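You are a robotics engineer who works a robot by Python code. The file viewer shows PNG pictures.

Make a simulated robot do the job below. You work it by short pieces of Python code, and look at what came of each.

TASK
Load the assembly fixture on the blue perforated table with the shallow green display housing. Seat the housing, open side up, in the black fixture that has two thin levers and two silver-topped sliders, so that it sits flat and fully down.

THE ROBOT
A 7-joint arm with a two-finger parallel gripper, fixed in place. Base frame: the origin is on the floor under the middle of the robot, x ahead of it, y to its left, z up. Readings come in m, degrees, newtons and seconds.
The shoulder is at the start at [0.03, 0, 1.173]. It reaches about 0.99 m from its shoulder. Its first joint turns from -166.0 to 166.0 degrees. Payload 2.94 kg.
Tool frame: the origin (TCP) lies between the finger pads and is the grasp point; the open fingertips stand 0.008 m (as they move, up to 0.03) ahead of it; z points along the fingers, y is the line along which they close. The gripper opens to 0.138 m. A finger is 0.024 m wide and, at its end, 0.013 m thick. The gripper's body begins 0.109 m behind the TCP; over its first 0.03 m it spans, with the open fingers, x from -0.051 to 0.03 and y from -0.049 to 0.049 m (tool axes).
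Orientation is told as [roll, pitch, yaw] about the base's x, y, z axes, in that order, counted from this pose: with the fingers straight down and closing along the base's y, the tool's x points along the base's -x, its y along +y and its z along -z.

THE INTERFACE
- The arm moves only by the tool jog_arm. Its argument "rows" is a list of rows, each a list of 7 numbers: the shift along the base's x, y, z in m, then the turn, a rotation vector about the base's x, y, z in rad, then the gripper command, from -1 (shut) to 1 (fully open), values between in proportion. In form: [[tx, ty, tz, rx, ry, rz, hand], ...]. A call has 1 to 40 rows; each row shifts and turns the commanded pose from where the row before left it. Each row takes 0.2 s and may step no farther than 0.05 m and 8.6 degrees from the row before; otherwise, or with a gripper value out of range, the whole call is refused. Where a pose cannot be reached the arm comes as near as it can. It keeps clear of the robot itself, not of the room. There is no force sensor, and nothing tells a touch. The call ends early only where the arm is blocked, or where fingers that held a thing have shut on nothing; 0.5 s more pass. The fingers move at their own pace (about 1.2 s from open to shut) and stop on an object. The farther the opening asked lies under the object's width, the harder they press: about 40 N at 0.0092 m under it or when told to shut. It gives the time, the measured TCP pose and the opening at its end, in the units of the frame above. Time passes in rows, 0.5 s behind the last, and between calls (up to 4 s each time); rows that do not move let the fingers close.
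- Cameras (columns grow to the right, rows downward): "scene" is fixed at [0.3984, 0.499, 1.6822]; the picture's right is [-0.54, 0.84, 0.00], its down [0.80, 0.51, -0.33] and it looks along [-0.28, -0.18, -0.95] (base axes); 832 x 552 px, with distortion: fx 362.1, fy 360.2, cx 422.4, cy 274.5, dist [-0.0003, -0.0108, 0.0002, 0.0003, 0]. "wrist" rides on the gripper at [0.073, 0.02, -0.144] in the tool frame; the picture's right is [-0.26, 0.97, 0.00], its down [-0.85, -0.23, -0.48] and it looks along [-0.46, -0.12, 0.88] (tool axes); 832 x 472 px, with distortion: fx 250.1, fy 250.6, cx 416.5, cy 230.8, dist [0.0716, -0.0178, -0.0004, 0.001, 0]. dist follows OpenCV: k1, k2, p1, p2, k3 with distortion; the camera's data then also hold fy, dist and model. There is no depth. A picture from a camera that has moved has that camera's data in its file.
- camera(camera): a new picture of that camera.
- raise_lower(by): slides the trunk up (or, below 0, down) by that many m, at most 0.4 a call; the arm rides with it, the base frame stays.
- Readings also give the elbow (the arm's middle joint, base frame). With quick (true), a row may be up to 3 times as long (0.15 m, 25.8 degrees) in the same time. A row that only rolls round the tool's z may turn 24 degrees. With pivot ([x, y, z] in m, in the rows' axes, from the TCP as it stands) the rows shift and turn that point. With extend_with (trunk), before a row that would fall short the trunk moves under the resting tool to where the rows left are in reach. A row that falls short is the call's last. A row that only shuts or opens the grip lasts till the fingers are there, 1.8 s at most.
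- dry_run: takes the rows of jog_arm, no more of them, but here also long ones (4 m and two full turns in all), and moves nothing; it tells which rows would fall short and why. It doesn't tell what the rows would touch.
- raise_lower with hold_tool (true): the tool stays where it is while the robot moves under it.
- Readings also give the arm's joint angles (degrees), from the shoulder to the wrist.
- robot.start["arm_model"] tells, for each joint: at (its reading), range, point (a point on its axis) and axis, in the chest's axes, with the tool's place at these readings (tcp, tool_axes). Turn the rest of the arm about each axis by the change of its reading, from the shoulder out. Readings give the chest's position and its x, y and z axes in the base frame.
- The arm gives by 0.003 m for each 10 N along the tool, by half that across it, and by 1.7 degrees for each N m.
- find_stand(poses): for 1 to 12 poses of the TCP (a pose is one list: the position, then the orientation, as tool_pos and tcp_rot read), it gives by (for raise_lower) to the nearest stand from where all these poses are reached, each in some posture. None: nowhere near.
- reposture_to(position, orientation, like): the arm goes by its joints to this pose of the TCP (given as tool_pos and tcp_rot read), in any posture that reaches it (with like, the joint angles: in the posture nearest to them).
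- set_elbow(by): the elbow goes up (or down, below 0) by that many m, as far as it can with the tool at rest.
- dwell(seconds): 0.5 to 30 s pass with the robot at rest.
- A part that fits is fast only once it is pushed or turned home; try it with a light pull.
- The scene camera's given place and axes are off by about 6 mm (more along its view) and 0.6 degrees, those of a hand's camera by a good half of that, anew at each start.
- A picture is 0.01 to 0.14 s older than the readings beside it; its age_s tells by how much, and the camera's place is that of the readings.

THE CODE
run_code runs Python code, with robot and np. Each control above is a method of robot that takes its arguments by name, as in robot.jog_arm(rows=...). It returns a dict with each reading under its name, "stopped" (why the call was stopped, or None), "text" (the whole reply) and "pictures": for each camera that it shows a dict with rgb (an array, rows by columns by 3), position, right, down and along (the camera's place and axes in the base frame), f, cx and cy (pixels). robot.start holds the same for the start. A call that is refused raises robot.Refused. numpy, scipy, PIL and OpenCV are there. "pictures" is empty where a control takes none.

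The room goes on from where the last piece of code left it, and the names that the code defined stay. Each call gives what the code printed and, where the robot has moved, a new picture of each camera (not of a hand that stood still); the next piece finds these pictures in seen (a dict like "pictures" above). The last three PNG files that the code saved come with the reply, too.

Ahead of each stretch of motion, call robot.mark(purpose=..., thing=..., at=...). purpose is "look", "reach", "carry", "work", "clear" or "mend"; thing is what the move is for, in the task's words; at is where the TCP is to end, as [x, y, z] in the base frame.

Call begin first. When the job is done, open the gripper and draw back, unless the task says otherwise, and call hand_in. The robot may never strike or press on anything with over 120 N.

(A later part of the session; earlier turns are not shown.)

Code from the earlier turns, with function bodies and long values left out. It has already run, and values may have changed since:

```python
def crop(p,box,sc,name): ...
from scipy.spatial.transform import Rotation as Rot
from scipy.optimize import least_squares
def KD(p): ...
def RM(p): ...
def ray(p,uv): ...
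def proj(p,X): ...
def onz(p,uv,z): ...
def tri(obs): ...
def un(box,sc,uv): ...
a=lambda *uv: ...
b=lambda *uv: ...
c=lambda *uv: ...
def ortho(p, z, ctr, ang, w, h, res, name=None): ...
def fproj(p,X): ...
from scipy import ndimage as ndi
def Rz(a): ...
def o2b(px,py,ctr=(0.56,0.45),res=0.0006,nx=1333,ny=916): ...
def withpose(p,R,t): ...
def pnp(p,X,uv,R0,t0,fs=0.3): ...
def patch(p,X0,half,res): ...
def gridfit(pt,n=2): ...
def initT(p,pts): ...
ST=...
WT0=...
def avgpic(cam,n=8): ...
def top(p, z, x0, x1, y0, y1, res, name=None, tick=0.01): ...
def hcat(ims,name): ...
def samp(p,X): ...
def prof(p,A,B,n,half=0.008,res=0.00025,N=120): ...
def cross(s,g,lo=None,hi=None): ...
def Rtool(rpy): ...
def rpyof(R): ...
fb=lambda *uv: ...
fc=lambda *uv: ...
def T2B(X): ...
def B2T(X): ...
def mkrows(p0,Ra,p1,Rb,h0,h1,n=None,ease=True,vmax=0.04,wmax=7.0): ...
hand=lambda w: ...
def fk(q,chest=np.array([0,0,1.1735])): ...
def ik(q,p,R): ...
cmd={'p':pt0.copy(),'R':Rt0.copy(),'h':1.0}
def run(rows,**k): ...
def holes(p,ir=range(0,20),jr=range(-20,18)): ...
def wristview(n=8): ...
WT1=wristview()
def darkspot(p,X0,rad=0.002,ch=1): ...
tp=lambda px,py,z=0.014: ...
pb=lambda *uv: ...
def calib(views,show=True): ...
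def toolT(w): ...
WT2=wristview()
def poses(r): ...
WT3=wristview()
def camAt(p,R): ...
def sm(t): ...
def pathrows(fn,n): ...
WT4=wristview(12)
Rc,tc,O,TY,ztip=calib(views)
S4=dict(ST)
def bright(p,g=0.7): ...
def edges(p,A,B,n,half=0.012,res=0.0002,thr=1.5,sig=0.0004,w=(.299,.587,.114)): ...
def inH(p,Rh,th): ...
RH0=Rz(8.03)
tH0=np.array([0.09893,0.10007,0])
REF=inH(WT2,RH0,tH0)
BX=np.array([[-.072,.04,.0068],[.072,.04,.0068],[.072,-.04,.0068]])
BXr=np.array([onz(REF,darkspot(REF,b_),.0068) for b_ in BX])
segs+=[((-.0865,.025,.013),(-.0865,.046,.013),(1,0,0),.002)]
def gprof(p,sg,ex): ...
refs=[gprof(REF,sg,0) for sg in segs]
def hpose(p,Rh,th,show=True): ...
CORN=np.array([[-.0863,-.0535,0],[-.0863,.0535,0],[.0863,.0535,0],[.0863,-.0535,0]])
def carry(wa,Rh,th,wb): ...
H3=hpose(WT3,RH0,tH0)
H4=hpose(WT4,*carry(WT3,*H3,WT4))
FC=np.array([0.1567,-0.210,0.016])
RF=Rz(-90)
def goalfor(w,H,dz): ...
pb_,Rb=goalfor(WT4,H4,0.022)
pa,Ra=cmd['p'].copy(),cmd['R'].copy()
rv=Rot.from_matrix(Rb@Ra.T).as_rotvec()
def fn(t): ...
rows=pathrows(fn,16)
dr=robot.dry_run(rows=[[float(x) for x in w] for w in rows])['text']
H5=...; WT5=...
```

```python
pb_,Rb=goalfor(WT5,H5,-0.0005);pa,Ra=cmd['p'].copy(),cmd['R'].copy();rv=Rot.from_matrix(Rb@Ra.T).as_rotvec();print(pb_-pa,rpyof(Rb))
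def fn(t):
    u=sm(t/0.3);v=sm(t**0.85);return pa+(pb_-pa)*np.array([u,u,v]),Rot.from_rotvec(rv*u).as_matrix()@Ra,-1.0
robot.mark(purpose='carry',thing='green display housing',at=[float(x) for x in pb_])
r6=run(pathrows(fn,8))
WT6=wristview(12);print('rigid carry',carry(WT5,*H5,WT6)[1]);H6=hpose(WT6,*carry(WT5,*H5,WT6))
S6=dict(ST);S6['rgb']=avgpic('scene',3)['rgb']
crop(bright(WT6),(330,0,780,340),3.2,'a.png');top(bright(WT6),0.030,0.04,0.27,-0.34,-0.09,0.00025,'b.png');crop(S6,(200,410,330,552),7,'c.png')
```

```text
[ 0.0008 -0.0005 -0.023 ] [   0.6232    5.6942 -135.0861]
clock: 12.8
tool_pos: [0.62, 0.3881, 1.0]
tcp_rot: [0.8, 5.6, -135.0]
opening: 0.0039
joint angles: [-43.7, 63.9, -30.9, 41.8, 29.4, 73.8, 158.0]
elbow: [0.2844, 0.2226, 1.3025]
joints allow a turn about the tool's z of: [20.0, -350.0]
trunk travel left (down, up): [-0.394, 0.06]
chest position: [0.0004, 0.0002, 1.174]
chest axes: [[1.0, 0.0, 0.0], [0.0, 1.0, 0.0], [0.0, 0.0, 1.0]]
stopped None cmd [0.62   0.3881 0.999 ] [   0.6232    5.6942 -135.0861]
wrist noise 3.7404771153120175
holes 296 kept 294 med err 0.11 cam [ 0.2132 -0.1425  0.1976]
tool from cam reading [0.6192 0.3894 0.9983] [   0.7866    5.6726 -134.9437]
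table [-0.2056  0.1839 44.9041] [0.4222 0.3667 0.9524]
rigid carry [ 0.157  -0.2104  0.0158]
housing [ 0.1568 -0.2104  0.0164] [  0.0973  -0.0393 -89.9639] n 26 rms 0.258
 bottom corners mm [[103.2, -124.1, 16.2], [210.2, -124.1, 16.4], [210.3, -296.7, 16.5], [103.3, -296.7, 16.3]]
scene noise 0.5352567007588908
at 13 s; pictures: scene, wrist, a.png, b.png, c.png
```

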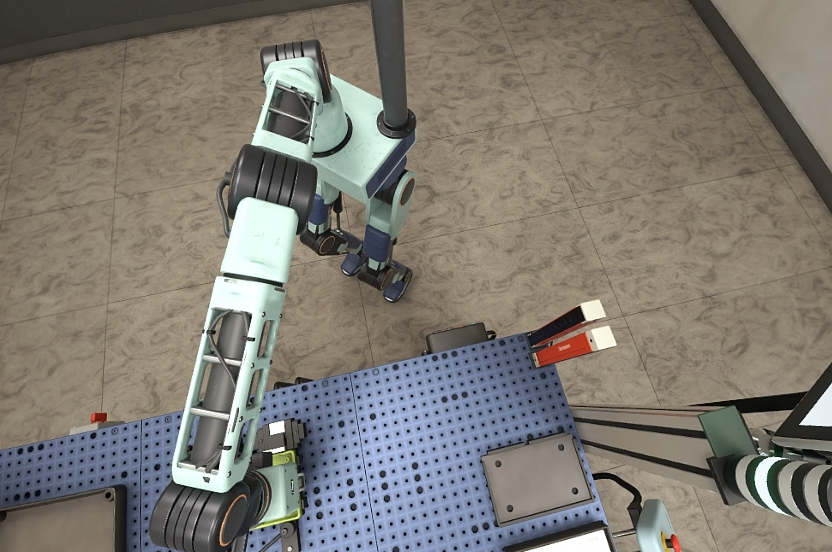

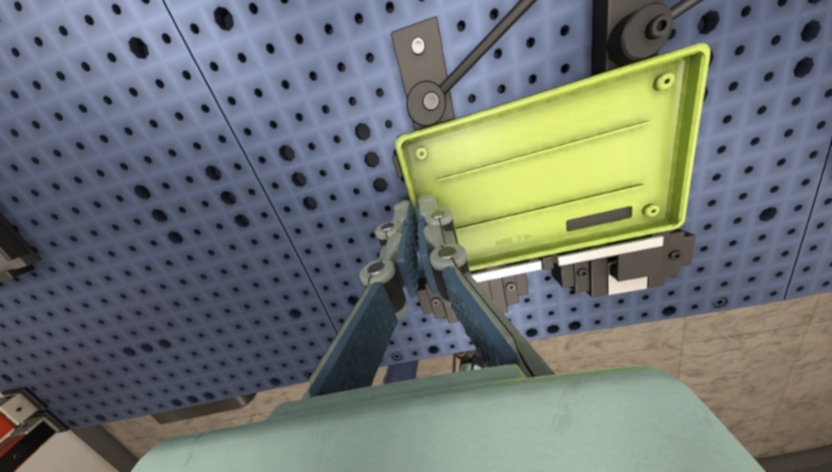

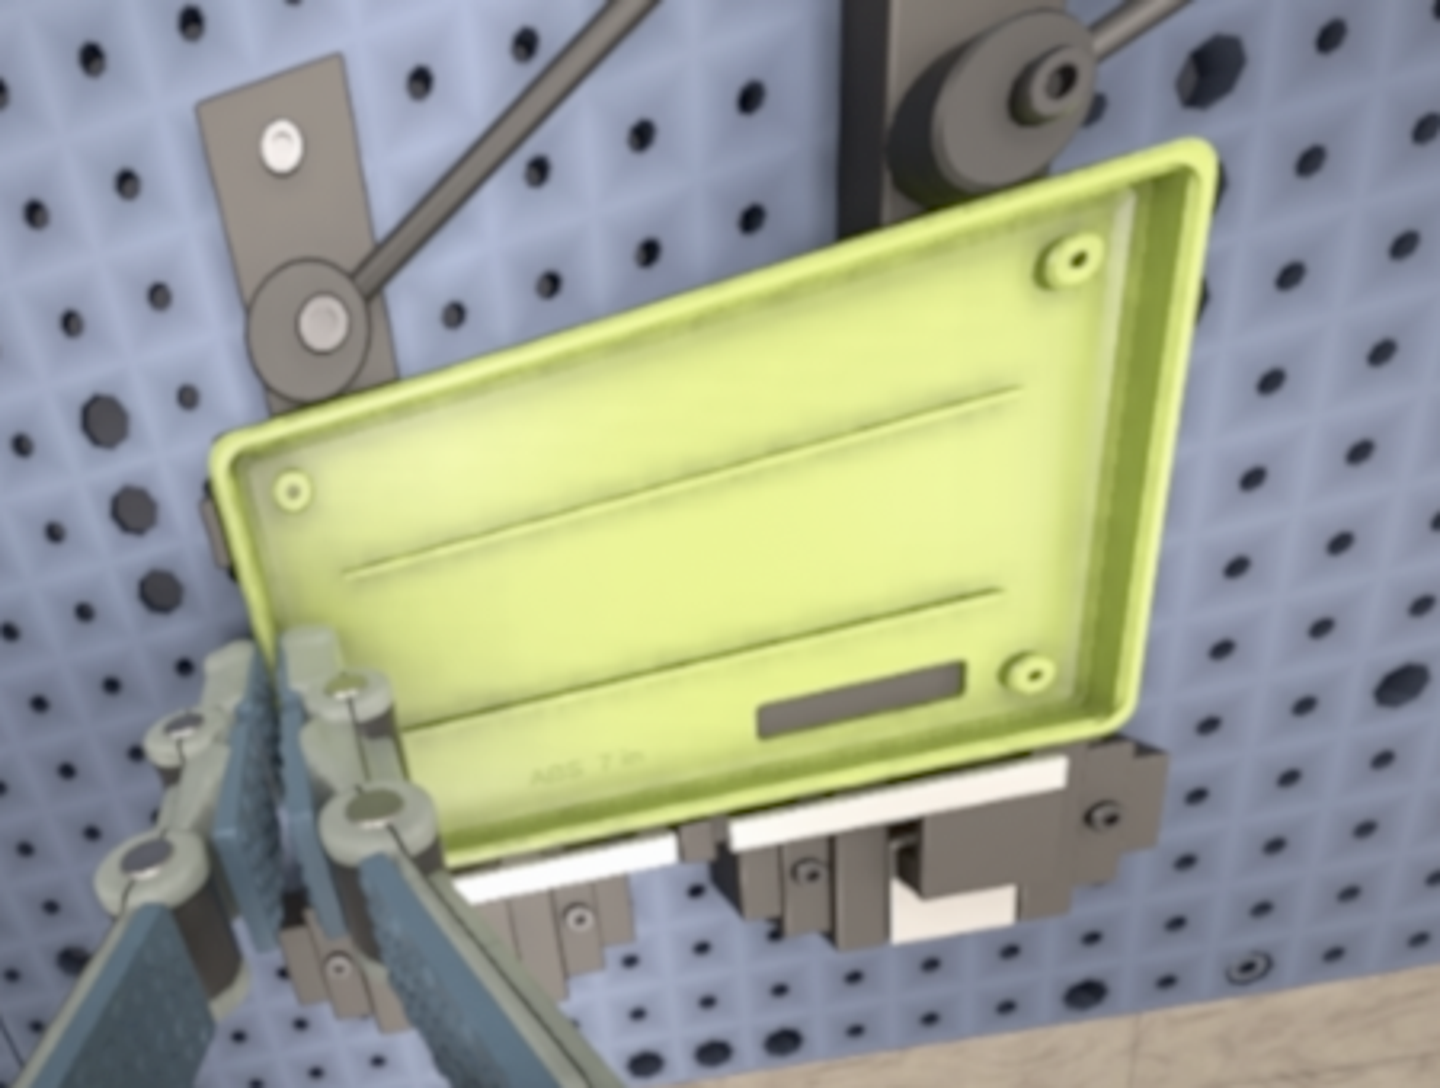

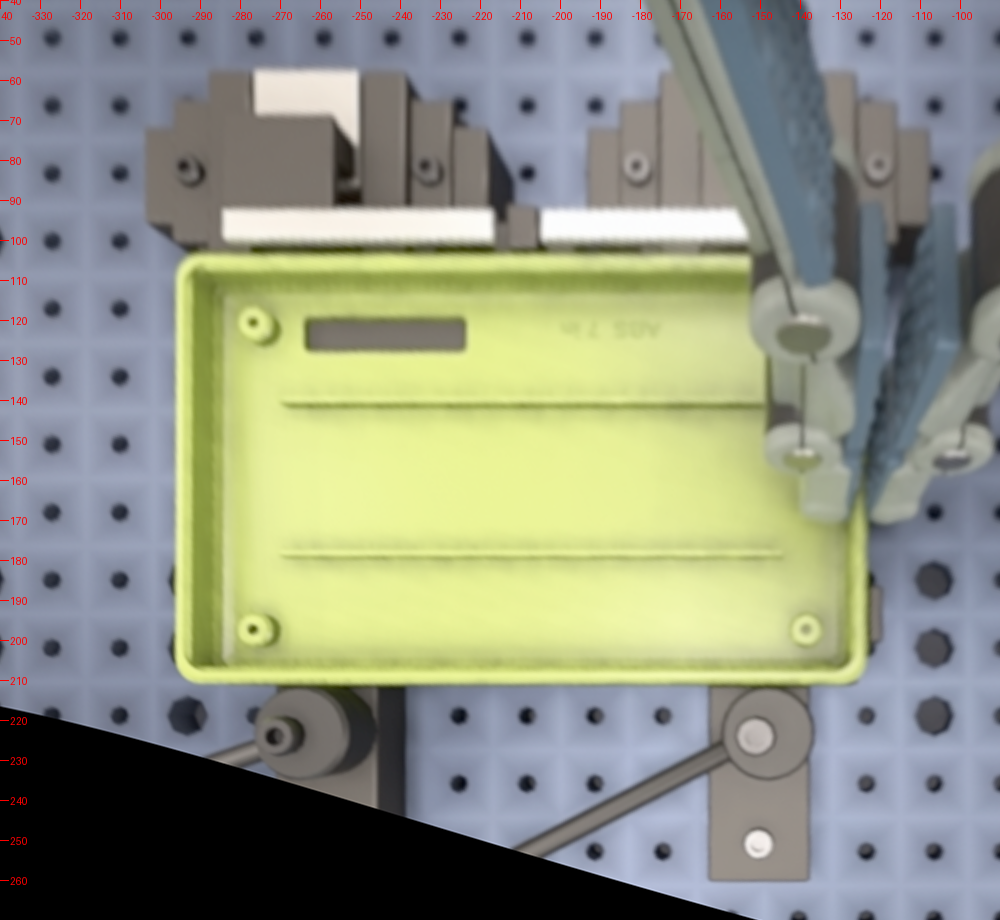

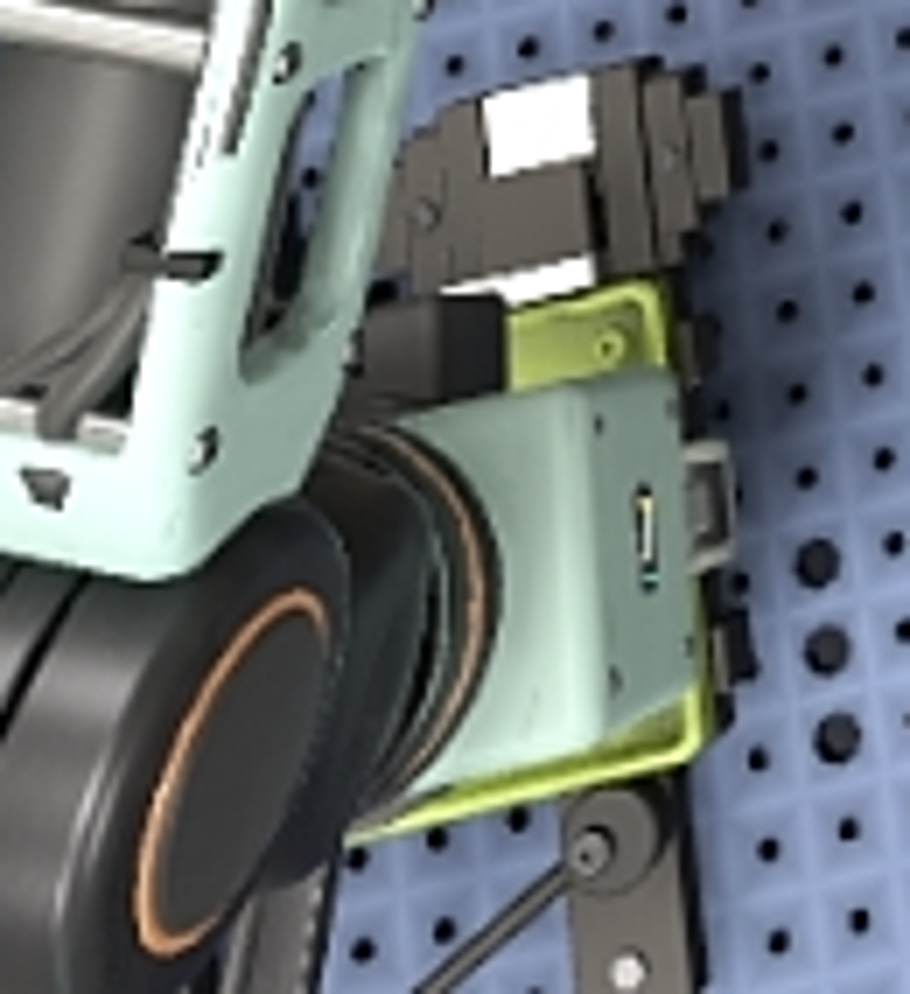

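```python
pa,Ra=cmd['p'].copy(),cmd['R'].copy();dB=Rz(TY)@np.array([-0.10,0.02,0]);ho=hand(0.028)
def fn(t): return pa+dB*sm((t-0.3)/0.7)+[0,0,0.12*sm(t)],Ra,ho+(hand(0.07)-ho)*sm((t-0.35)/0.65)
robot.mark(purpose='clear',thing='green display housing',at=[float(x) for x in pa+dB+[0,0,0.12]])
r7=run([[0,0,0,0,0,0,ho]]+pathrows(fn,10))
WT7=wristview(12);H7=hpose(WT7,*H6)
S7=dict(ST);S7['rgb']=avgpic('scene',3)['rgb']
crop(S7,(170,400,330,552),6,'a.png');hcat([top(bright(p),0.029,0.04,0.27,-0.33,-0.09,0.0003) for p in(S7,WT7)],'b.png')
```

```text
clock: 15.9
tool_pos: [0.5361, 0.3305, 1.1171]
tcp_rot: [0.5, 5.7, -135.0]
opening: 0.07
joint angles: [-53.4, 38.2, -34.8, 71.6, 23.4, 71.1, 154.0]
elbow: [0.1913, 0.1835, 1.4403]
joints allow a turn about the tool's z of: [20.0, -360.0]
trunk travel left (down, up): [-0.394, 0.06]
chest position: [0.0003, 0.0001, 1.174]
chest axes: [[1.0, 0.0, 0.0001], [0.0, 1.0, 0.0001], [-0.0001, -0.0001, 1.0]]
stopped None cmd [0.5351 0.3315 1.119 ] [   0.6232    5.6942 -135.0861]
wrist noise 4.325052992687363
holes 300 kept 298 med err 0.076 cam [ 0.1106 -0.1241  0.316 ]
tool from cam reading [0.5343 0.3315 1.1171] [   0.4655    5.8386 -134.9793]
table [-0.1832  0.1237 44.8808] [0.4235 0.367  0.9527]
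Traceback (most recent call last):
  File "code22", line 6, in <module>
    WT7=wristview(12);H7=hpose(WT7,*H6)
                         ~~~~~^^^^^^^^^
  File "code19", line 20, in hpose
    q=inH(p,Rh,th);U=np.array([darkspot(q,b_) for b_ in BXr]);L_=[]
                               ~~~~~~~~^^^^^^
  File "code12", line 5, in darkspot
    im,gx,gy=patch(p,cur,rad,rad/12);r=np.hypot(gx,gy);g=im[...,:2].mean(-1)
                                                         ~~^^^^^^^^
TypeError: 'NoneType' object is not subscriptable
at 16 s; pictures: scene, wrist
```

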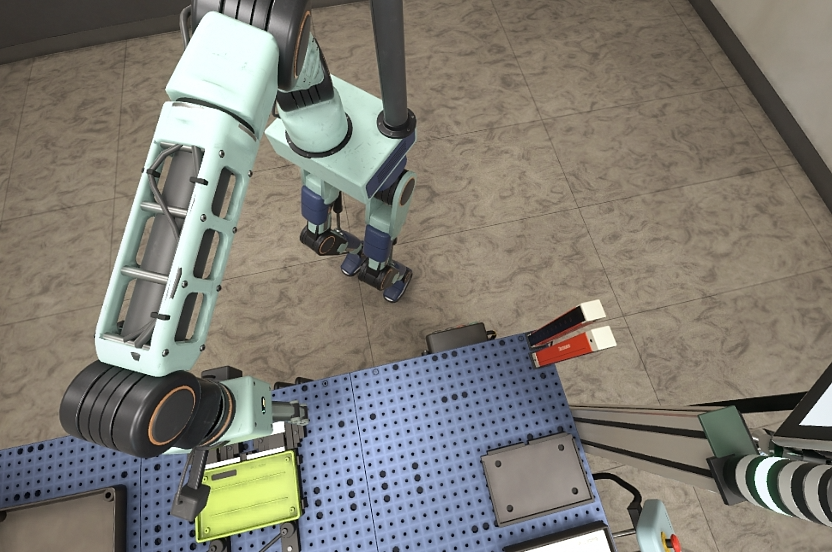

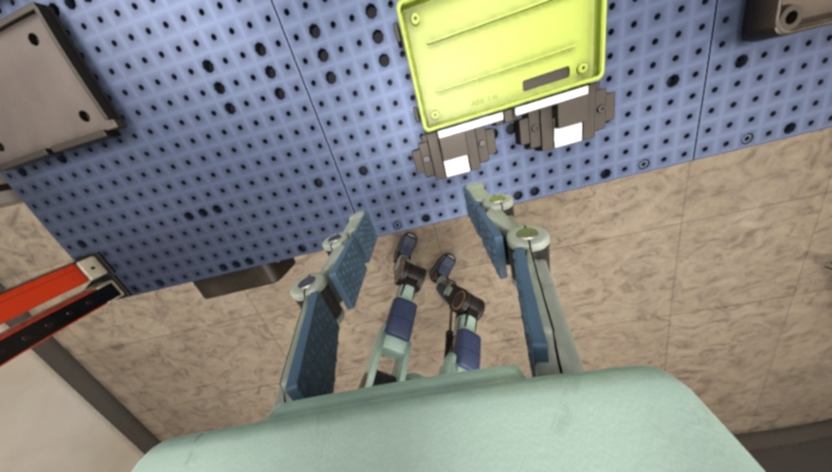

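```python
S7=dict(ST);S7['rgb']=avgpic('scene',3)['rgb']
for b_ in ([-.072,.04,.0068],[-.072,-.04,.0068],[.072,-.04,.0068],[.072,.04,.0068]):
    X=H6[0]@b_+H6[1];us=darkspot(S7,X,0.0025)
    try:
        uw=darkspot(WT7,X);print('expected',X,'wrist',onz(WT7,uw,X[2]),'scene',onz(S7,us,X[2]),'stereo',tri([(S7,us),(WT7,uw)])[0])
    except TypeError: print('expected',X,'scene',onz(S7,us,X[2]))
crop(S7,(170,400,330,552),6,'a.png');hcat([top(bright(p),0.029,0.04,0.27,-0.33,-0.09,0.0003) for p in(S7,WT7)],'b.png')
```

```text
scene noise 0.5337361879534392
expected [ 0.1967 -0.1384  0.0232] wrist [ 0.1969 -0.1392  0.0232] scene [ 0.1969 -0.1391  0.0232] stereo [ 0.1969 -0.1392  0.0229]
expected [ 0.1167 -0.1384  0.023 ] wrist [ 0.1167 -0.1391  0.023 ] scene [ 0.1169 -0.1392  0.023 ] stereo [ 0.1168 -0.139   0.0234]
expected [ 0.1168 -0.2824  0.0231] wrist [ 0.1167 -0.2831  0.0231] scene [ 0.117  -0.2827  0.0231] stereo [ 0.1167 -0.2808  0.027 ]
expected [ 0.1968 -0.2824  0.0233] scene [ 0.1967 -0.2829  0.0233]
at 16 s; pictures: a.png, b.png
```

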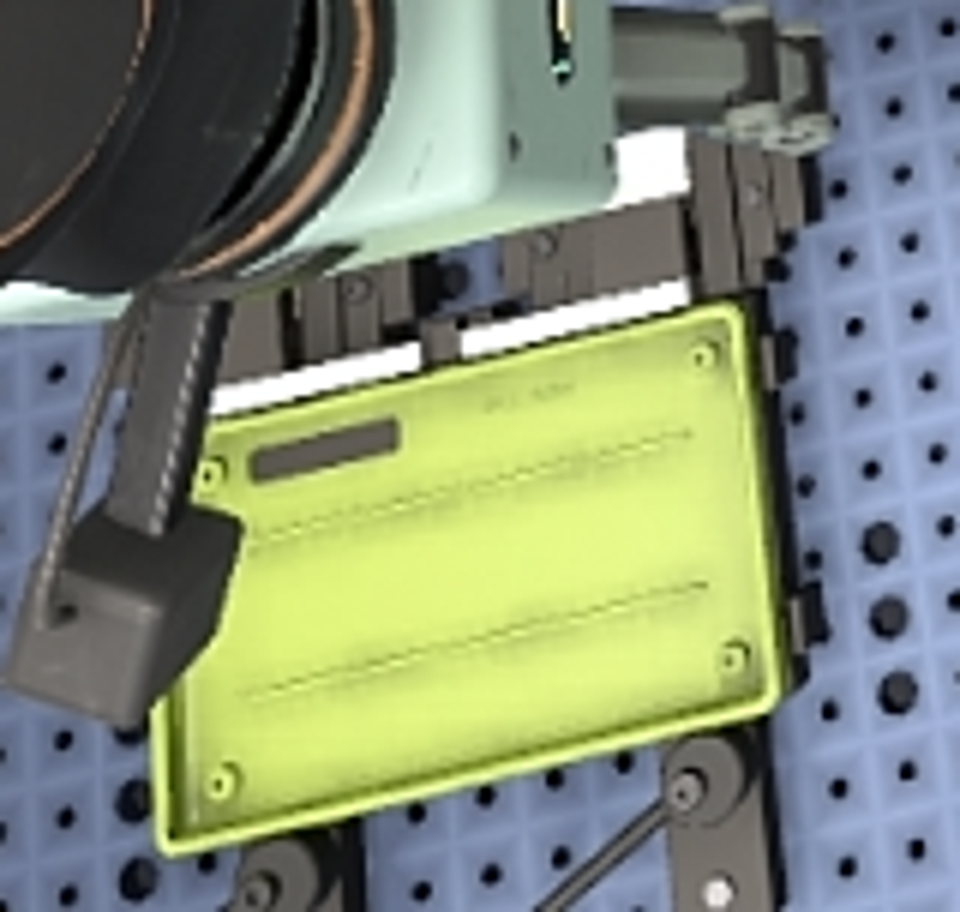

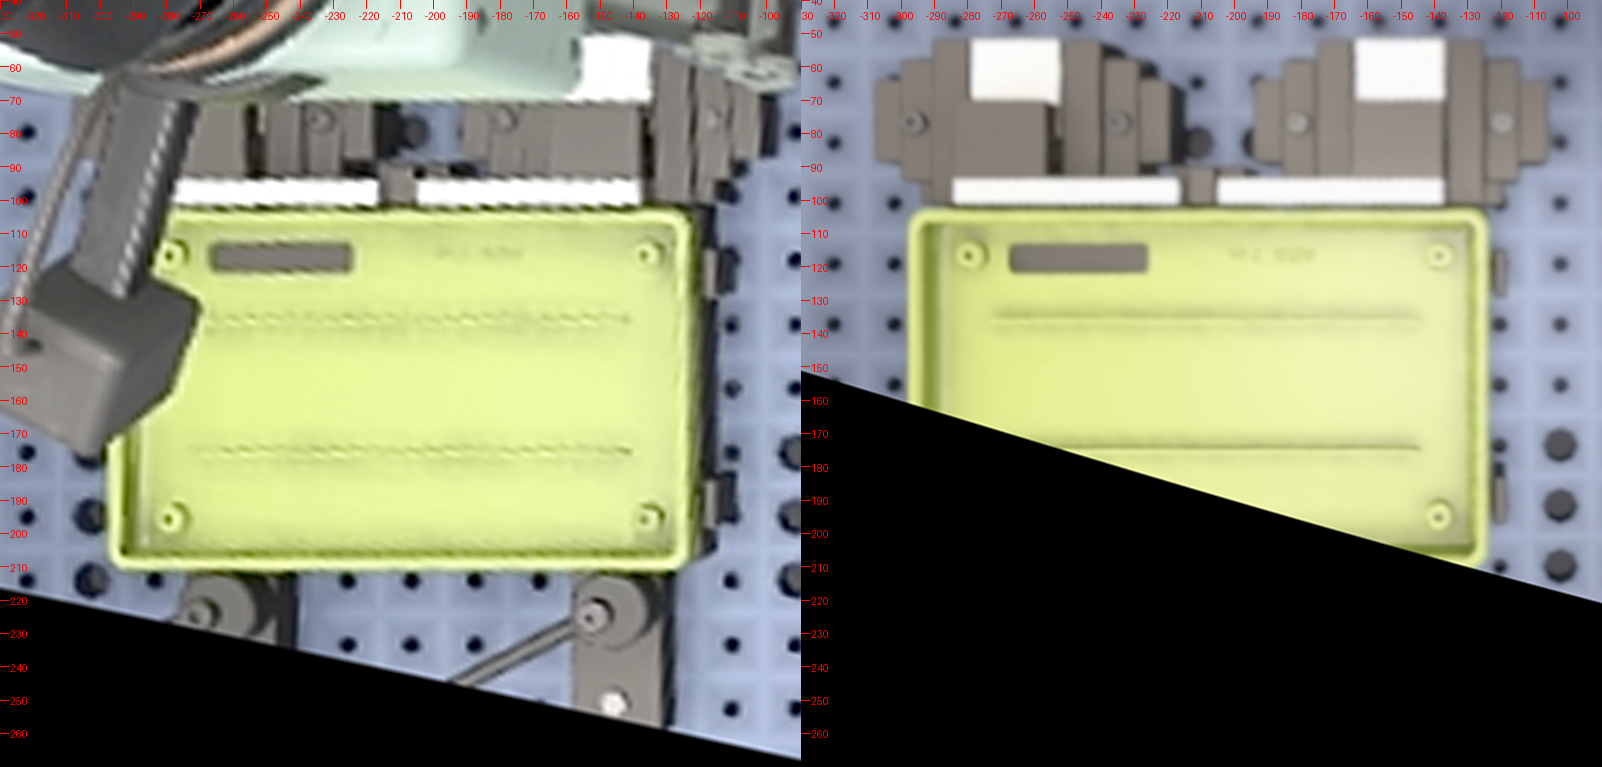

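Request:
hand_in()

```text
Handed in.
```

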